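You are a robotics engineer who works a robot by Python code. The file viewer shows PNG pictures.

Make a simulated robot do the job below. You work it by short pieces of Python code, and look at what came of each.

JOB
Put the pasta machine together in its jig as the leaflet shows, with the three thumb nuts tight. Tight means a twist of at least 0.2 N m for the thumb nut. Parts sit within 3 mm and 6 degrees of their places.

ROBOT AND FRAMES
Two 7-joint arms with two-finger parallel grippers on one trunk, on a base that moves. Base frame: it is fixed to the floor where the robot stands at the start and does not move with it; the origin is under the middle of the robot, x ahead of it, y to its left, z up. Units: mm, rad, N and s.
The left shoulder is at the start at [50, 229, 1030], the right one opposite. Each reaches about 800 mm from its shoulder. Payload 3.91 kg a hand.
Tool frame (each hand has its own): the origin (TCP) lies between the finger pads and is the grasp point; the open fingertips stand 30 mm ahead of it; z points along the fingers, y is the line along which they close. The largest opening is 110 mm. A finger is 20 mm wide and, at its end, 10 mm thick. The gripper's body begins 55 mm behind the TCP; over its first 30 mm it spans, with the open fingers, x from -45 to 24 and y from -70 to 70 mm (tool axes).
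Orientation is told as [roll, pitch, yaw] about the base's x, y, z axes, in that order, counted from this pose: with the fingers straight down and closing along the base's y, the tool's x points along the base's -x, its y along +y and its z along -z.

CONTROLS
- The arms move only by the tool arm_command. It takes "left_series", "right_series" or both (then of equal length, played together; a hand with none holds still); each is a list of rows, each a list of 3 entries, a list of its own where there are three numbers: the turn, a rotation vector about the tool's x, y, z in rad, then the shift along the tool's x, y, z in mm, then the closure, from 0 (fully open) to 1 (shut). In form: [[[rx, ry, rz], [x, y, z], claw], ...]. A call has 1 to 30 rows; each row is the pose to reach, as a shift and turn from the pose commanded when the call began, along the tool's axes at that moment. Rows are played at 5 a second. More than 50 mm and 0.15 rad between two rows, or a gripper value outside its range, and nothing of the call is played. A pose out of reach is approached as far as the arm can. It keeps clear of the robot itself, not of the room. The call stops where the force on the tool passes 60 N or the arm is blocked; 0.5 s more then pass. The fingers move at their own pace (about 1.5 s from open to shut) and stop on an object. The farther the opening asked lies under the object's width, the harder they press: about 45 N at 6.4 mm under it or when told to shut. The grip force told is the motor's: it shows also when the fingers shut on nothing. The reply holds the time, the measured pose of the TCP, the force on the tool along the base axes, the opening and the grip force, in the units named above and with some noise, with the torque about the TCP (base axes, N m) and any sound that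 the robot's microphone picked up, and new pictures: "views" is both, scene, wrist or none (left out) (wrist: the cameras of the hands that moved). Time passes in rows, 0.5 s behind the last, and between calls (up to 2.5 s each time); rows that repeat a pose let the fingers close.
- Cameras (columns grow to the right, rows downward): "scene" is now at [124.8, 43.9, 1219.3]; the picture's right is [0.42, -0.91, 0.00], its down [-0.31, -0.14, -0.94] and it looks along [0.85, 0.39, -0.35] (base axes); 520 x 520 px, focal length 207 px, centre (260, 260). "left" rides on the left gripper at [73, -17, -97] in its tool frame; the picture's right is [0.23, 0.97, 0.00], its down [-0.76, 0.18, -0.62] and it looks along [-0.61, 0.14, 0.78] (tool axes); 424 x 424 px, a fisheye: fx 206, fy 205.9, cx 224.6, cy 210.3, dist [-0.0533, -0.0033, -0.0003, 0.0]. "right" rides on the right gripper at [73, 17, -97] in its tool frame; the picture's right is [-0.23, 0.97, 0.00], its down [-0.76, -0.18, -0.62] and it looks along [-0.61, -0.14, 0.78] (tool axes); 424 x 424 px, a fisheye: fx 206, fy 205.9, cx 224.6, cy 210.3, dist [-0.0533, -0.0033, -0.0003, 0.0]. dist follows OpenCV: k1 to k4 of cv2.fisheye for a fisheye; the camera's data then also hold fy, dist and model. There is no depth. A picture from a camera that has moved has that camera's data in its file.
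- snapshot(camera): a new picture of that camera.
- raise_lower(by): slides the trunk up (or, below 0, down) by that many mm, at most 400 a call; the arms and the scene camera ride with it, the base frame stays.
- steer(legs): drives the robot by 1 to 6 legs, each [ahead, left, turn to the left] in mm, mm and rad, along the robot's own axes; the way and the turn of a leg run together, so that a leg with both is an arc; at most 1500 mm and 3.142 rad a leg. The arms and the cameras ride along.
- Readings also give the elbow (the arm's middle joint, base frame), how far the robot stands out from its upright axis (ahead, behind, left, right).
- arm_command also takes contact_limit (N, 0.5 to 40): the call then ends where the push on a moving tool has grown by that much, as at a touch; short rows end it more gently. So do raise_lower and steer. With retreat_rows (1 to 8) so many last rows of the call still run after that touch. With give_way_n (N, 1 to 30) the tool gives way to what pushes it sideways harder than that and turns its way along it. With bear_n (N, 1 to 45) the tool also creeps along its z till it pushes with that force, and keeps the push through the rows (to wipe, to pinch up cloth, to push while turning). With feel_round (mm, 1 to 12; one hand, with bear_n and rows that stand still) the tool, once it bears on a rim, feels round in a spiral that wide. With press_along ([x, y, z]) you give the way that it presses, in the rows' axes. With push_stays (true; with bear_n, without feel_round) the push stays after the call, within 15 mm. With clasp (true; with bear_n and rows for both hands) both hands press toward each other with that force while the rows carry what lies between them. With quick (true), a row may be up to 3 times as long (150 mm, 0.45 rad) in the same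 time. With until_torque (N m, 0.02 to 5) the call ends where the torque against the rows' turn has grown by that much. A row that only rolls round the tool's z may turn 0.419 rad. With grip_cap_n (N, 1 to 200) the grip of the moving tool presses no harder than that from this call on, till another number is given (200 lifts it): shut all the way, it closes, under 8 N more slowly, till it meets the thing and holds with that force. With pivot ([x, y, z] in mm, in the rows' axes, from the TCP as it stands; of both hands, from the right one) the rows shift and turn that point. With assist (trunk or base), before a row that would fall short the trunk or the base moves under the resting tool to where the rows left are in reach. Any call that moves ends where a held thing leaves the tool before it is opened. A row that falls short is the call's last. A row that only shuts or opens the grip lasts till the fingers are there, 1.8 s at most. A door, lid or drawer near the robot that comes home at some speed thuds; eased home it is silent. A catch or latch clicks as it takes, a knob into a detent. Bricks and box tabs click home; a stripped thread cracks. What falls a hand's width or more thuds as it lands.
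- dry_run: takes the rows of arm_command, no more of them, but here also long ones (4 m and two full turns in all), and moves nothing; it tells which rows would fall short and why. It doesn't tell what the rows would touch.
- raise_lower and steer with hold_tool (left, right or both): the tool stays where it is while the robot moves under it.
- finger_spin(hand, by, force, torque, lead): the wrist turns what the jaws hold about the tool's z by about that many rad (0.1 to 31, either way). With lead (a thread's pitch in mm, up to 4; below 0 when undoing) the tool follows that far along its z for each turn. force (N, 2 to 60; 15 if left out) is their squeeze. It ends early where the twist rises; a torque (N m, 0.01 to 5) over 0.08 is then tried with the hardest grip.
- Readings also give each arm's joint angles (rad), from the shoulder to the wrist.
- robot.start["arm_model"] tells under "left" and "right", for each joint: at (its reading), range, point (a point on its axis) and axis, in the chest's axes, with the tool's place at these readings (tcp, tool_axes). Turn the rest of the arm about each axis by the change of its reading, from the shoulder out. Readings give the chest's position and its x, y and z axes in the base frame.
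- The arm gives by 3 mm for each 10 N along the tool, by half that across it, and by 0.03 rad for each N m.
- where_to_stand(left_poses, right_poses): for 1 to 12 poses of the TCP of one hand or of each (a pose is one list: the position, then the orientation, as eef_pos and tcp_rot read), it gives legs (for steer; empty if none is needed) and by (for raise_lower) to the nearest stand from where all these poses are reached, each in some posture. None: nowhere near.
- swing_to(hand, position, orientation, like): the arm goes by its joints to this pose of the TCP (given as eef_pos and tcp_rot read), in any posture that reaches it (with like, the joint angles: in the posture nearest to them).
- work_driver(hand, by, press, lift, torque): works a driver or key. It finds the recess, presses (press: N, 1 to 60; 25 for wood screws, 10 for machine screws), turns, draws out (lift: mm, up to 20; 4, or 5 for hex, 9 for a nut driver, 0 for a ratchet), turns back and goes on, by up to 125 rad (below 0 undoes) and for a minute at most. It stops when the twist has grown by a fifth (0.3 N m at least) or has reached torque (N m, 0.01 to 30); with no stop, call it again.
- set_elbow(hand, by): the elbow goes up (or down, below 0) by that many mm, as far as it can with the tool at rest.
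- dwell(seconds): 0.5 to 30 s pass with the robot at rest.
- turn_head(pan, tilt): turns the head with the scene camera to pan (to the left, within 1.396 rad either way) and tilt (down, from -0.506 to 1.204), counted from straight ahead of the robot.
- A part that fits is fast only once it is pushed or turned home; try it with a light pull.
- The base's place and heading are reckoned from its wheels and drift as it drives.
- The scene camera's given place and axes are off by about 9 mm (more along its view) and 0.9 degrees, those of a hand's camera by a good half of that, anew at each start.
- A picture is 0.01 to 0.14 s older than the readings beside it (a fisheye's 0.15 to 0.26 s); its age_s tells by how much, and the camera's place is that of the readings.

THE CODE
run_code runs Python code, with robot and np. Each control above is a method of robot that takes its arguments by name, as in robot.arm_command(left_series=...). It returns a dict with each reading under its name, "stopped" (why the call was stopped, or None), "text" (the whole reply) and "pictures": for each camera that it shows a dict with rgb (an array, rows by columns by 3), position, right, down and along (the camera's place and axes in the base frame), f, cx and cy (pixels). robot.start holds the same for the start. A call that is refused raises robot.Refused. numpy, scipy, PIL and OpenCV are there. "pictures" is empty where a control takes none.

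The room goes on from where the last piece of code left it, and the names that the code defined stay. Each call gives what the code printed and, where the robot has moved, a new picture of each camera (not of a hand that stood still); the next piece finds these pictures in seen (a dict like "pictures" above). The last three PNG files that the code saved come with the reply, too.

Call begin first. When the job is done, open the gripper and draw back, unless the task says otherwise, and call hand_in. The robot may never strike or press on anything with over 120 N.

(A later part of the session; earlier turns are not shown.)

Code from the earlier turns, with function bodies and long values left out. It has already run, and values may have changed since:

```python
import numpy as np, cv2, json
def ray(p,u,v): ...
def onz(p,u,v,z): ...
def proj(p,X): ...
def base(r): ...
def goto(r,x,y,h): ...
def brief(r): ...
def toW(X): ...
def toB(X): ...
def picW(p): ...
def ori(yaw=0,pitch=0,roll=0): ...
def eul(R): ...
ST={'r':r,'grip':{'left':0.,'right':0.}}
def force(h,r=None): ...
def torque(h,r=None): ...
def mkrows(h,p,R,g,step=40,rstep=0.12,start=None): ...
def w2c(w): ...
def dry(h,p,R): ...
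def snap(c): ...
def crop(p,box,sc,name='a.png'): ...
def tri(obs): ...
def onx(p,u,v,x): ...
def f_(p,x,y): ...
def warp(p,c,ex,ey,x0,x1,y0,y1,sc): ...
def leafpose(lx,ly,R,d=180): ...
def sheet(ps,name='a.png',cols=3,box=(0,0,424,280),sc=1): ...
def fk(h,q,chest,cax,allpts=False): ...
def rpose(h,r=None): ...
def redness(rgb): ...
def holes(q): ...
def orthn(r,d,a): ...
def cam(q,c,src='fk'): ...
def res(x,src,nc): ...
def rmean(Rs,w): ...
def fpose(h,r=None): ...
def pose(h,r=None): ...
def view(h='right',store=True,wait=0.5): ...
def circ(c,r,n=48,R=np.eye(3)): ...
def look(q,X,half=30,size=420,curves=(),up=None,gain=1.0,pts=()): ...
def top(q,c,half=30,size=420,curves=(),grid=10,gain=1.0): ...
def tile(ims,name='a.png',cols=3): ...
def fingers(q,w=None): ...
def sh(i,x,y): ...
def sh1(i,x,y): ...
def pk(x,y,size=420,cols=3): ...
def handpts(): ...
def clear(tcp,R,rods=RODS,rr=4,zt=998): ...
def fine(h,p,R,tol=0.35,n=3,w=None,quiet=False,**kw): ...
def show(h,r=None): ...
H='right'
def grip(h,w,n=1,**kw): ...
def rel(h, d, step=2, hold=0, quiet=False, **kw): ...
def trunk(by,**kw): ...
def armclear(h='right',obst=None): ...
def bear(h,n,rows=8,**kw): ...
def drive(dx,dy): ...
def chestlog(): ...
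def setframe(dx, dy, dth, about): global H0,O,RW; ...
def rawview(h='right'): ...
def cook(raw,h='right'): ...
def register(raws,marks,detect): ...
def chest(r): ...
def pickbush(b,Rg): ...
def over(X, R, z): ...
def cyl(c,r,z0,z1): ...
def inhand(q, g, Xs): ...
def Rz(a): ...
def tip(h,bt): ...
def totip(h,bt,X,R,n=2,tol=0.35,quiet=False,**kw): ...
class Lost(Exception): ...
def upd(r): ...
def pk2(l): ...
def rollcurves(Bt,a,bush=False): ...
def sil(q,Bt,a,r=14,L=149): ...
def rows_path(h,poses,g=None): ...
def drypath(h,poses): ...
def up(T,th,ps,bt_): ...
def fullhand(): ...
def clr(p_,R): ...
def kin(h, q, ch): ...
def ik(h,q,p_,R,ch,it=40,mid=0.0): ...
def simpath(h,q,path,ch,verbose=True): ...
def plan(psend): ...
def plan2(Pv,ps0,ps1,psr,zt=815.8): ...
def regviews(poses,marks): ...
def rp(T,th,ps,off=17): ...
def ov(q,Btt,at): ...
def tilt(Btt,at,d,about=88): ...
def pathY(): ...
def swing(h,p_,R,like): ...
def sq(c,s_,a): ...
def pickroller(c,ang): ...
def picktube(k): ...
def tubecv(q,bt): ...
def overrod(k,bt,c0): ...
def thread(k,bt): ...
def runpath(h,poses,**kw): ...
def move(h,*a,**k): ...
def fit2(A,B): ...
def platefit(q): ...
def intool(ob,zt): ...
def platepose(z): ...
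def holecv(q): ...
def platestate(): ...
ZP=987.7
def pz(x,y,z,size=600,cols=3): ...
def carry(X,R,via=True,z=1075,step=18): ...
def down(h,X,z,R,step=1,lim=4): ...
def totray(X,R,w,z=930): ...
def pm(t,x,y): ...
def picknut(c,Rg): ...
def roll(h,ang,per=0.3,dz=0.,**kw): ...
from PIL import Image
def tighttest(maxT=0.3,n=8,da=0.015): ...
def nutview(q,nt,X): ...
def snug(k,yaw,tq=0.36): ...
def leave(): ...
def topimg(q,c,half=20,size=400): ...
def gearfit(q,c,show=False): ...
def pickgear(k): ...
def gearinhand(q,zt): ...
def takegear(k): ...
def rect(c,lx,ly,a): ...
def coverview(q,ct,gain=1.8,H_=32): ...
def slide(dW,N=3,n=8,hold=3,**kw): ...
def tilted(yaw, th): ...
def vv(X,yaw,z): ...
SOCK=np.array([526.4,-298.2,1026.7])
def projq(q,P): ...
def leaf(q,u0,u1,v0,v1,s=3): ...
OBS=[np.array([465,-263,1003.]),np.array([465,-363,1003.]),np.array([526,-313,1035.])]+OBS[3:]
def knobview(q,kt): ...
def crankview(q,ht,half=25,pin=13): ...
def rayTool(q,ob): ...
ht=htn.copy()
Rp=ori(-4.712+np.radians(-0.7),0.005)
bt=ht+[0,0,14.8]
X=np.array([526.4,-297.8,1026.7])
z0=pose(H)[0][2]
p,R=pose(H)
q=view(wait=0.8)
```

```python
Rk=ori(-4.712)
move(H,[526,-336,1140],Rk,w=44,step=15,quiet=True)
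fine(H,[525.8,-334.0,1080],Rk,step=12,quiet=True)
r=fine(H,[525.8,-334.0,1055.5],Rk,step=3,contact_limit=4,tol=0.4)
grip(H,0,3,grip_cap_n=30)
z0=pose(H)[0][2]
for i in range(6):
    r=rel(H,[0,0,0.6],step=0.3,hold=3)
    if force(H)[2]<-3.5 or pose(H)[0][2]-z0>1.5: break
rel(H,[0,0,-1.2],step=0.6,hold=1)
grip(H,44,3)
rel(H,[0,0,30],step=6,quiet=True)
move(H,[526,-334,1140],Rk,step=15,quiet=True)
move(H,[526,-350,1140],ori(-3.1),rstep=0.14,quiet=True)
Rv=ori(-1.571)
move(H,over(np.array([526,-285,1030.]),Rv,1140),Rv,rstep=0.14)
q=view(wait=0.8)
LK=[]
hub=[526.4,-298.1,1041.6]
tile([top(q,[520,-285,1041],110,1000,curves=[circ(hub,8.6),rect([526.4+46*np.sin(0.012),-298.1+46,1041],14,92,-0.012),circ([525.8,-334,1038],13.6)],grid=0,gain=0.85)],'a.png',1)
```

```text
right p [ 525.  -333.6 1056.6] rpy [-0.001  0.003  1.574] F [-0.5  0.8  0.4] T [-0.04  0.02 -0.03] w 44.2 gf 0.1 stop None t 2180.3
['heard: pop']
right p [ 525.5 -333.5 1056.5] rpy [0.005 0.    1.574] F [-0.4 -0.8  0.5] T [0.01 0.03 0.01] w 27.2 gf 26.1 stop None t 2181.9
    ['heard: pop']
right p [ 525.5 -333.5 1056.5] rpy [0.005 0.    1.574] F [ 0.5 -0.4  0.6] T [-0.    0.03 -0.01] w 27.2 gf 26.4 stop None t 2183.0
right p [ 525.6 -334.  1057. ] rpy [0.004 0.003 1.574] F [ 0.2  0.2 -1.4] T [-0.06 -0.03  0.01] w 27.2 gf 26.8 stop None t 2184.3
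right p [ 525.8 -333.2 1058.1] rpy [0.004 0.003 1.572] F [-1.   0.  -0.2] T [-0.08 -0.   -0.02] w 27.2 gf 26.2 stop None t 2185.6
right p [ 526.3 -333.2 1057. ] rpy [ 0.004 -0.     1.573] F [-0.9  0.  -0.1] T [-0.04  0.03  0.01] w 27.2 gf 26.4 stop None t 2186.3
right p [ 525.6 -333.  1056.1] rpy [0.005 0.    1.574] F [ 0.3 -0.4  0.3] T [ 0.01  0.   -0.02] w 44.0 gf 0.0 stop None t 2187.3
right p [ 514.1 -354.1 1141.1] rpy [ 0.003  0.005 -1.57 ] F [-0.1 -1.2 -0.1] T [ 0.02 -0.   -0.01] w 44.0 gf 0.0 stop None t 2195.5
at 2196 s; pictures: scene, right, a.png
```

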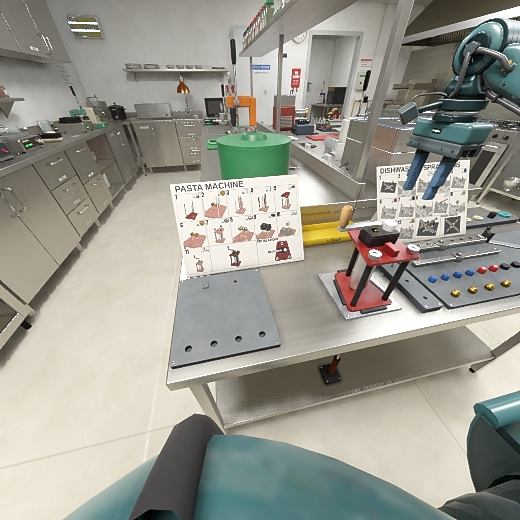

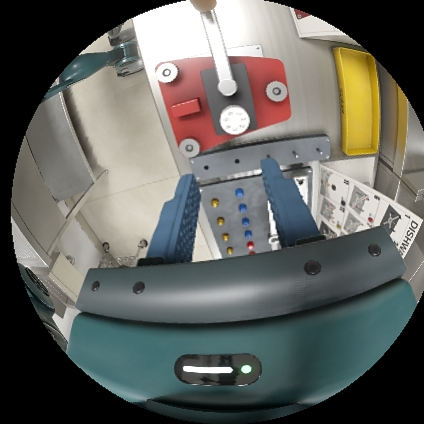

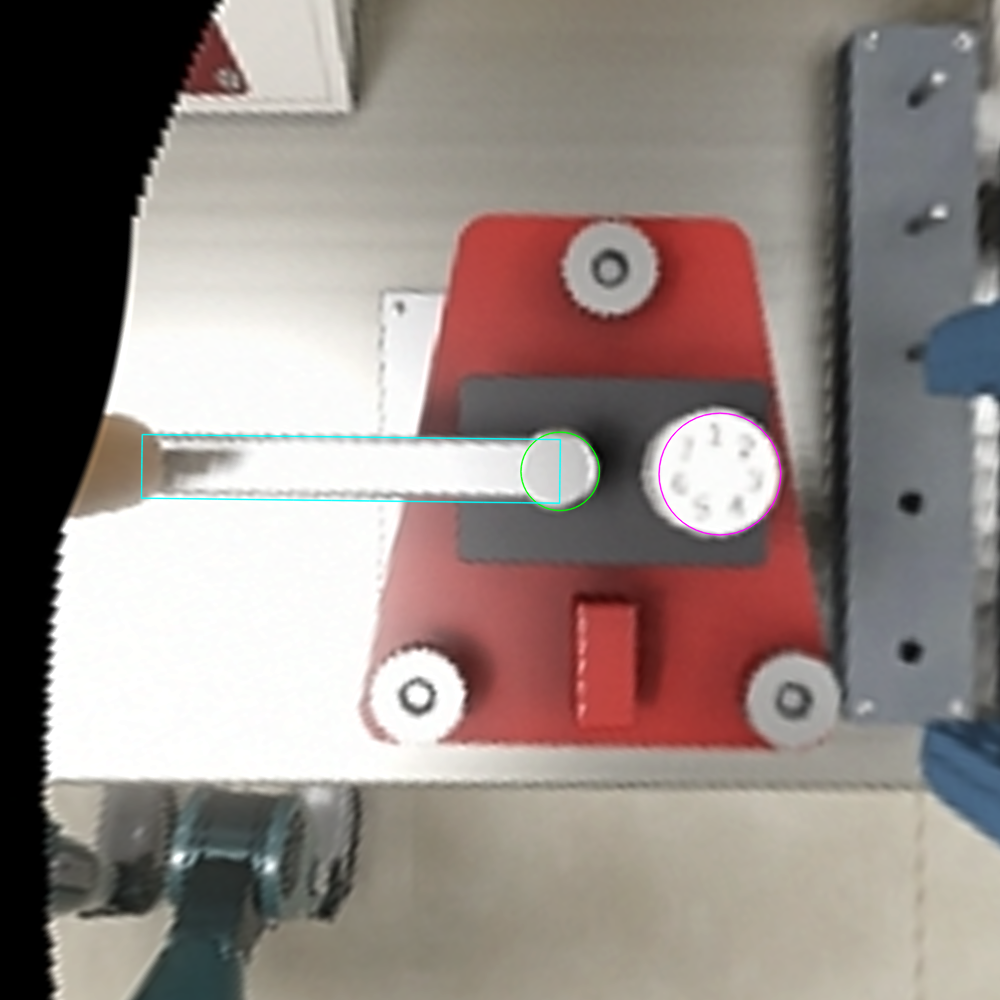

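```python
Rv=ori(-1.571-0.012)
move(H,[526.2,-312.5,1140],Rv,w=24.5,step=15,quiet=True)
fine(H,[526.2,-312.5,1078],Rv,step=12,tol=0.3)
q=view(wait=0.6); qA=q
LK=[]
ims=[look(q,[526,-305,1025],45,600,curves=[rect([526,-313.2,ZP+32],45.5,75.5,-0.012),rect([526,-313.2,ZP],45.5,75.5,-0.012),circ([525.8,-334,1038],13.6)],gain=1.1)]
r=rel(H,[0,0,-22],step=2,contact_limit=3)
if not r['stopped']:
    r=rel(H,[0,0,-9],step=0.75,contact_limit=3)
print(pose(H)[0])
q=view(wait=0.6)
ims.append(look(q,[526,-305,1025],45,600,curves=[rect([526,-313.2,ZP+32],45.5,75.5,-0.012),rect([526,-313.2,ZP],45.5,75.5,-0.012),circ([525.8,-334,1038],13.6)],gain=1.1))
tile(ims,'a.png',2)
```

```text
right p [ 526.  -313.1 1078.4] rpy [ 0.005 -0.003 -1.585] F [-0.1 -0.   0.6] T [-0.01 -0.   -0.01] w 24.7 gf 0.2 stop None t 2200.6
right p [ 525.4 -312.9 1057.5] rpy [ 0.004 -0.003 -1.584] F [0.3 0.  0.1] T [ 0.   -0.03 -0.02] w 24.7 gf 0.0 stop None t 2203.8
['heard: snap']
right p [ 525.  -313.2 1051.6] rpy [ 0.004 -0.003 -1.585] F [ 0.4 -0.5  0.3] T [-0.01  0.02  0.04] w 24.8 gf 0.4 stop stopped in row 12 (right hand): the force on the tool changed by as much as was asked; the commanded pose now lies on the row's line, as far along as the tool got t 2206.8
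    ['heard: snap', "stopped in row 12 (right hand): the force on the tool changed by as much as was asked; the commanded pose now lies on the row's line, as far along as the tool got"]
[ 524.99031247 -313.17468321 1051.56360862]
at 2207 s; pictures: scene, right, a.png
```

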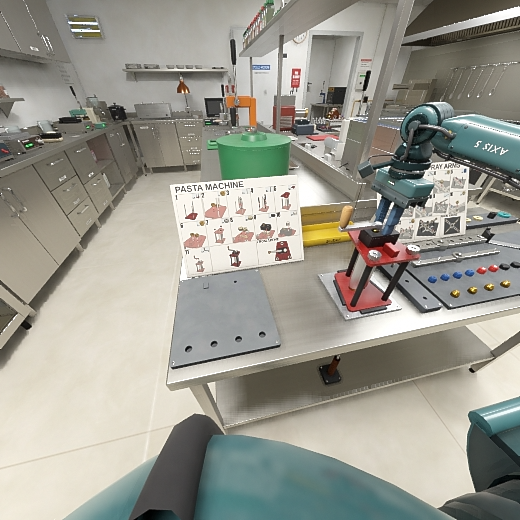

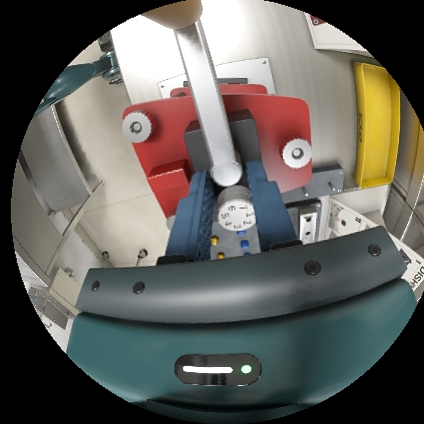

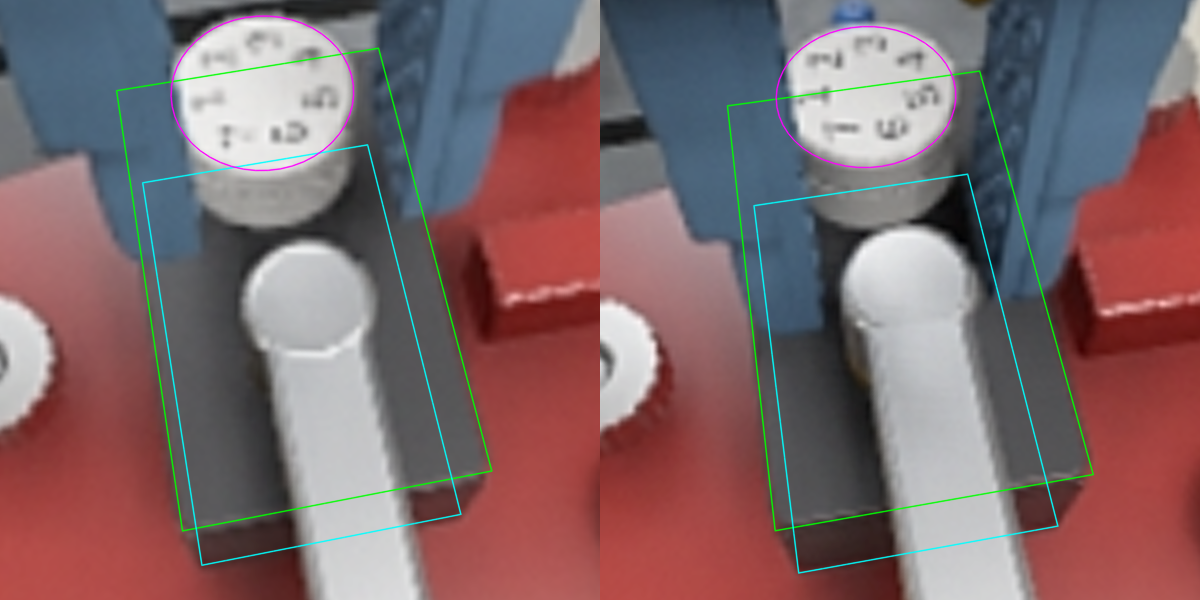

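```python
def press(N,n=6):
    p,R=pose(H)
    c=ST['grip'][H] if isinstance(ST['grip'],dict) else None
    r=robot.arm_command(right_series=[[[0,0,0],[0,0,0],c]]*n,bear_n=N); upd(r); show(H,r); return r
print(ST['grip'])
press(12)
rel(H,[0,0,32],step=5,quiet=True)
grip(H,0,3,grip_cap_n=20)
for nm,X in (('knob',[525.8,-334.0,1038.0]),('hub',[526.4,-298.1,1041.6])):
    print(nm)
    fine(H,[X[0],X[1],1082],Rv,step=8,quiet=True)
    r=rel(H,[0,0,-(1082-30-X[2])-3],step=1,contact_limit=3)
    press(10)
    rel(H,[0,0,14],step=4,quiet=True)
show(H)
```

```text
{'left': 0.0, 'right': 0.7772727272727273}
right p [ 525.7 -313.5 1051.7] rpy [ 0.006 -0.004 -1.585] F [ 0.5 -2.5 10.3] T [0.03 0.24 0.05] w 24.7 gf 0.1 stop None t 2208.8
right p [ 525.5 -313.2 1074.9] rpy [ 0.003 -0.003 -1.579] F [-0.1 -0.3  0.1] T [-0.04  0.03  0.01] w 0.0 gf 27.2 stop None t 2212.2
knob
right p [ 526.4 -333.  1067.9] rpy [-0.005 -0.001 -1.589] F [ 0.7 -0.3  0.1] T [0.01 0.02 0.03] w 0.0 gf 26.8 stop stopped in row 17 (right hand): the force on the tool changed by as much as was asked; the commanded pose now lies on the row's line, as far along as the tool got t 2218.8
    ["stopped in row 17 (right hand): the force on the tool changed by as much as was asked; the commanded pose now lies on the row's line, as far along as the tool got"]
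right p [ 526.4 -333.9 1068.7] rpy [ 0.001 -0.002 -1.59 ] F [ 0.1 -0.3  8.8] T [-0.06  0.02  0.01] w 0.0 gf 27.0 stop None t 2220.1
hub
right p [ 525.8 -298.  1072.9] rpy [ 0.003 -0.003 -1.586] F [-1.4 -0.8  0.2] T [ 0.01 -0.02  0.03] w 0.0 gf 26.9 stop stopped in row 12 (right hand): the force on the tool changed by as much as was asked; the commanded pose now lies on the row's line, as far along as the tool got t 2227.2
    ["stopped in row 12 (right hand): the force on the tool changed by as much as was asked; the commanded pose now lies on the row's line, as far along as the tool got"]
right p [ 526.2 -297.8 1073. ] rpy [ 0.009 -0.003 -1.585] F [-0.5 -1.5  9.8] T [-0.02  0.05  0.01] w 0.0 gf 26.6 stop None t 2228.5
right p [ 526.5 -299.  1081. ] rpy [ 0.002 -0.002 -1.588] F [-0.4  0.1  0.1] T [ 0.02 -0.01 -0.01] w 0.0 gf 27.2 stop None t 2229.6
at 2230 s; pictures: scene, right
```

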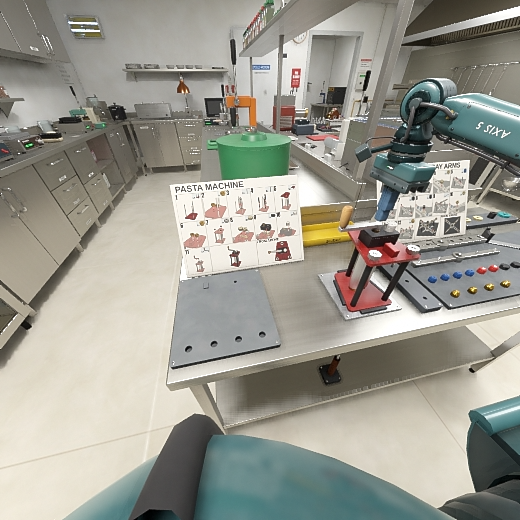

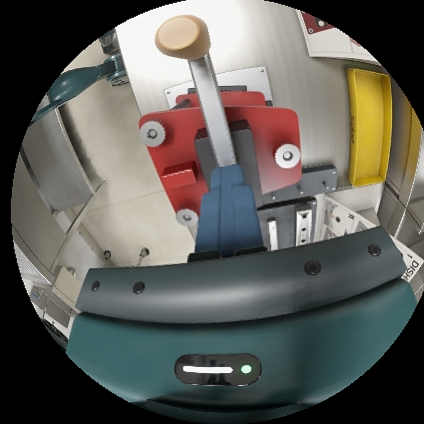

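```python
p,R=pose(H)
move(H,[p[0],p[1]-5,1140],R,step=12,quiet=True)
move(H,[526,-400,1140],ori(-3.1),rstep=0.14,w=80,quiet=True)
move(H,[526,-440,1120],ori(-4.712),rstep=0.14,quiet=True)
Rt=tilted(-4.712,np.radians(33))
P=[([526,-445,1085],Rt),([526,-450,1030],Rt),([526,-455,950],Rt)]
t=drypath(H,P); print(t)
QF=[]
if 'every row' in t:
    move(H,*P[0],rstep=0.1,quiet=True)
    for pp in P[1:]:
        move(H,*pp,step=10,contact_limit=5); armclear(obst=OBS[:3])
        QF.append(view(wait=0.8))
    LK=[]
    tile([look(QF[0],[526,-313,1005],85,800,gain=1.1),look(QF[1],[526,-313,850],105,800,gain=1.1)],'a.png',2)
```

```text
right hand would fall short: row 1, 2 (row 1: joint 6 at its end (1 is at the shoulder); short by 3.0 mm and 0.052 rad; no clear posture reaches the last pose from here; it does with the base 100.0 mm ahead and 0.0 to the left; it does with the tool turned by [0.244, -0.052, -0.105] rad about the base axes; with assist the robot looks for a place from which the rows are in reach)
at 2236 s; pictures: scene, right
```

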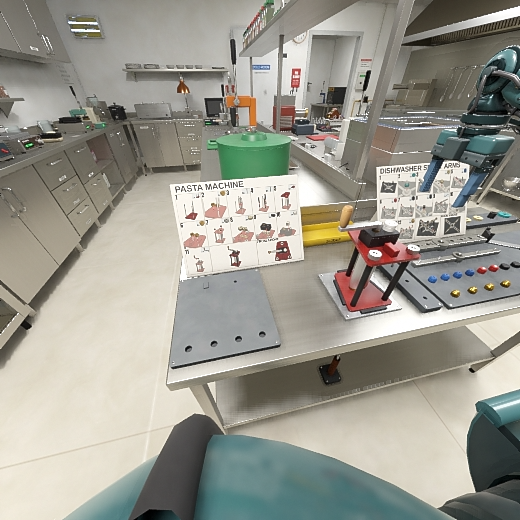

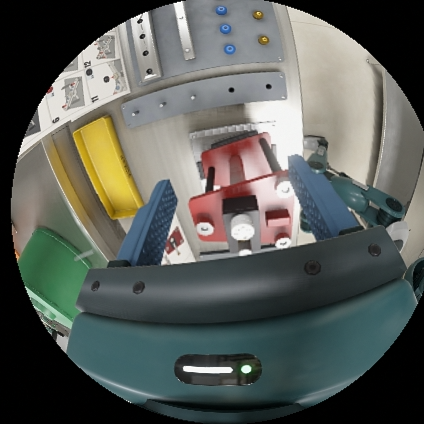

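```python
Rt=tilted(-4.712,np.radians(24))
P=[([526,-440,1070],Rt),([526,-440,1020],Rt),([526,-440,960],Rt)]
t=drypath(H,P); print(t)
QF=[]
if 'every row' in t:
    move(H,*P[0],rstep=0.1,quiet=True)
    for pp in P[1:]:
        move(H,*pp,step=10,contact_limit=5); armclear(obst=OBS[:3])
        QF.append(view(wait=0.8))
    LK=[]
    tile([look(QF[0],[526,-313,1000],85,800,gain=1.1),look(QF[1],[526,-313,850],105,800,gain=1.1)],'a.png',2)
```

```text
every row is in reach
right p [ 525.5 -440.8 1020.1] rpy [ 0.008 -0.42   1.563] F [ 0.1 -1.   0. ] T [ 0.01 -0.01  0.  ] w 80.5 gf 0.1 stop None t 2240.3
elbow [ 254. -392. 1165.] wrist [ 526. -518. 1194.] dist [269, 212, 239]
right p [ 525.9 -440.8  960.4] rpy [-0.006 -0.413  1.572] F [ 0.2 -1.1 -0.1] T [-0.01 -0.03  0.02] w 80.5 gf 0.0 stop None t 2243.9
elbow [ 249. -397. 1141.] wrist [ 524. -517. 1135.] dist [249, 178, 213]
at 2245 s; pictures: scene, right, a.png
```

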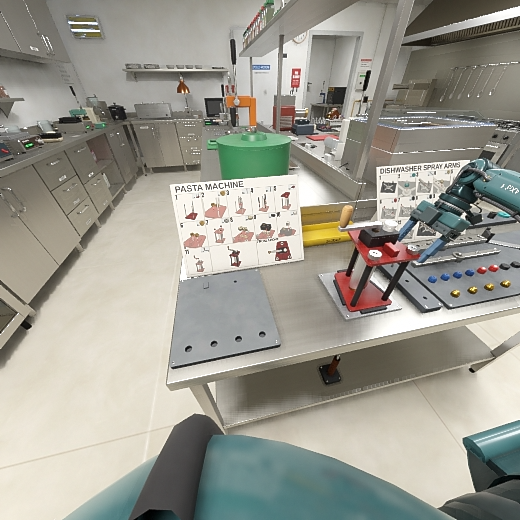

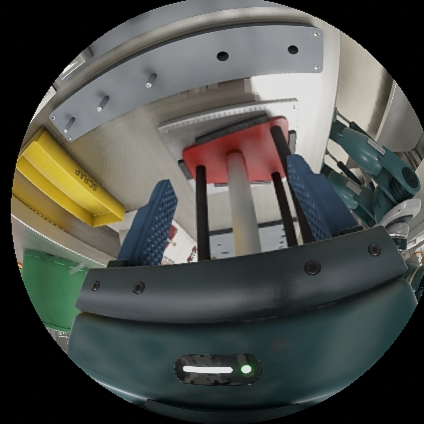

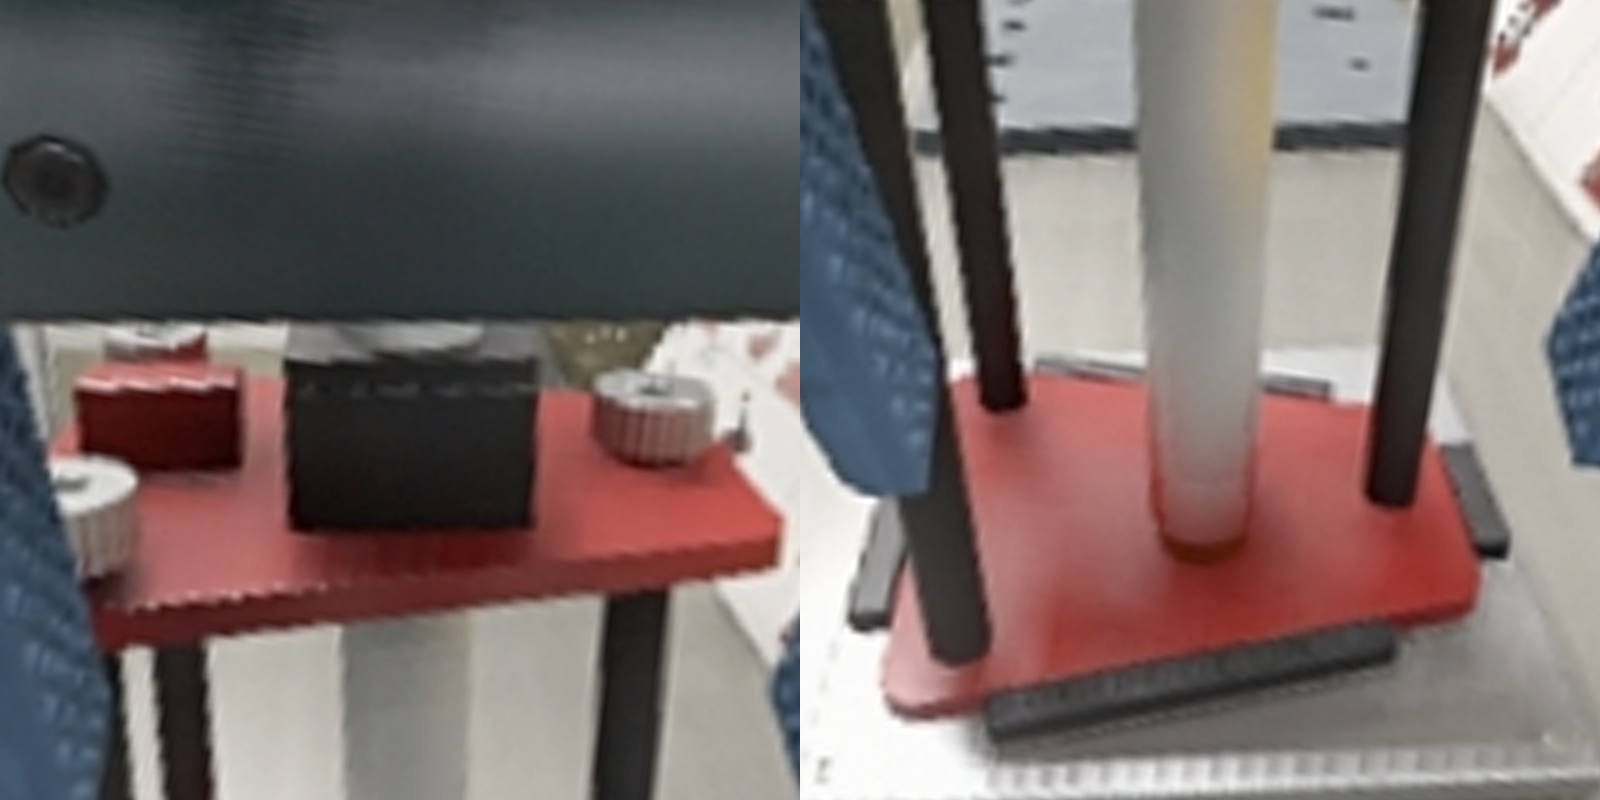

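```python
move(H,[526,-445,1070],Rt,step=12,quiet=True)
move(H,[526,-450,1140],ori(-4.712),rstep=0.1,quiet=True)
P=[([500,-480,1170],ori(-3.3))]
print(drypath(H,P))
move(H,*P[0],rstep=0.14,w=110)
P=[([450,-540,1180],ori(-3.3))]
t=drypath(H,P); print(t)
if 'every row' in t: move(H,*P[0])
r=robot.dwell(seconds=5); upd(r); show(H,r)
s=snap('scene')
Image.fromarray(s['rgb']).crop((300,185,440,325)).resize((840,840),Image.LANCZOS).save('a.png')
q=view()
LK=[]
tile([look(q,[520,-300,1010],120,800)],'b.png',1)
```

```text
every row is in reach
right p [ 501.2 -479.5 1169.5] rpy [0.002 0.005 2.99 ] F [ 0.2  0.2 -0.3] T [-0.03 -0.02  0.  ] w 109.9 gf 0.2 stop None t 2251.0
every row is in reach
right p [ 449.5 -542.1 1179.6] rpy [-0.001 -0.002  2.981] F [0.3 0.6 0.6] T [-0.04  0.    0.01] w 109.9 gf 0.1 stop None t 2251.8
right p [ 449.8 -541.6 1179.1] rpy [ 0.001 -0.004  2.978] F [ 0.  -0.1 -0.1] T [ 0.02 -0.02 -0.03] w 109.9 gf 0.1 stop None t 2256.8
at 2257 s; pictures: scene, right, a.png, b.png
```

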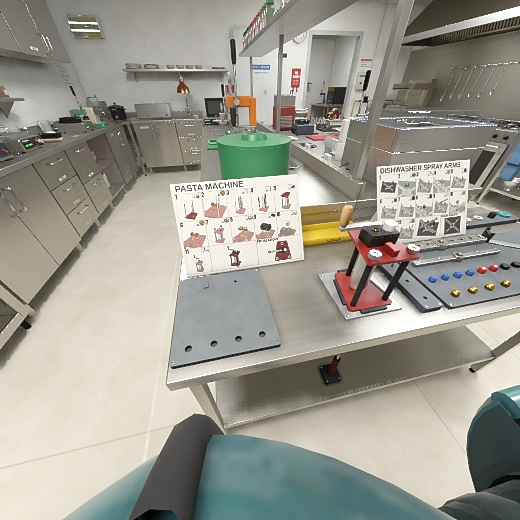

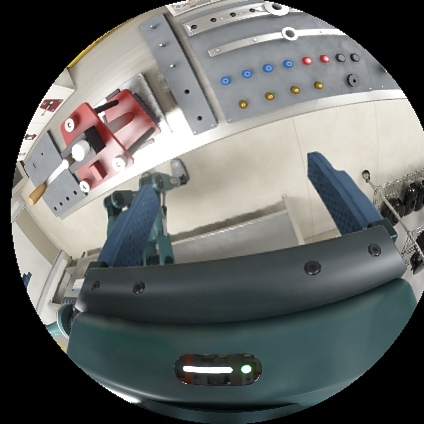

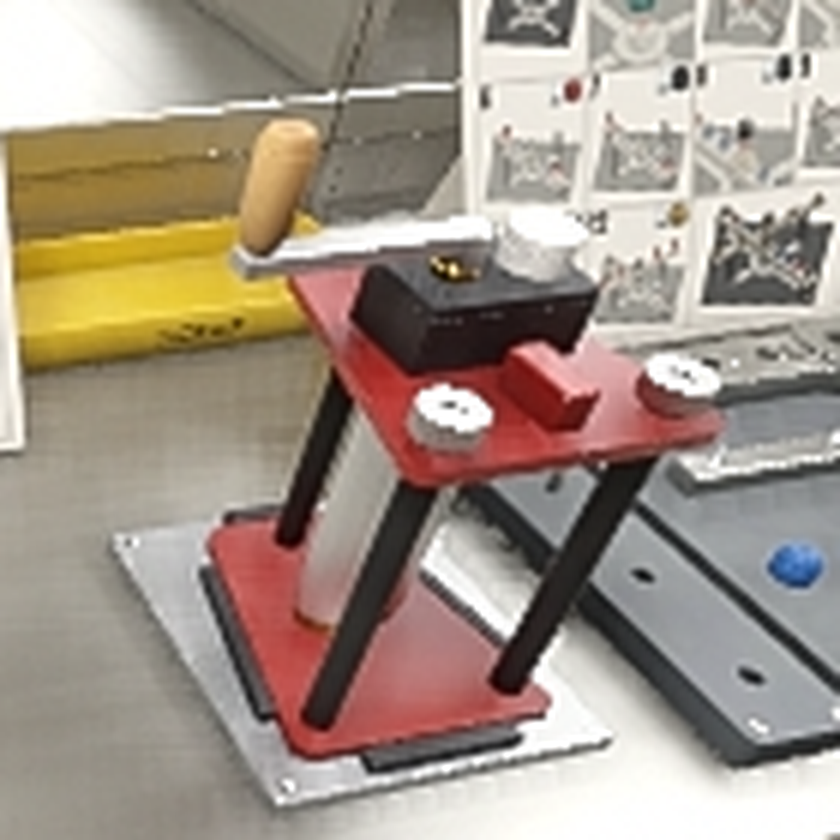

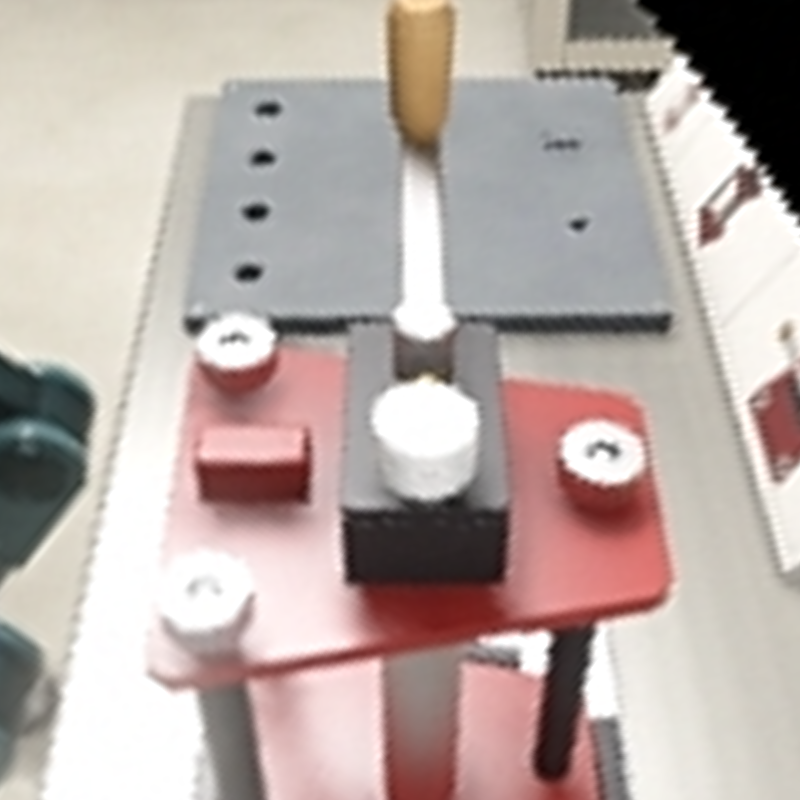

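Request:
hand_in()

```text
Handed in.
```

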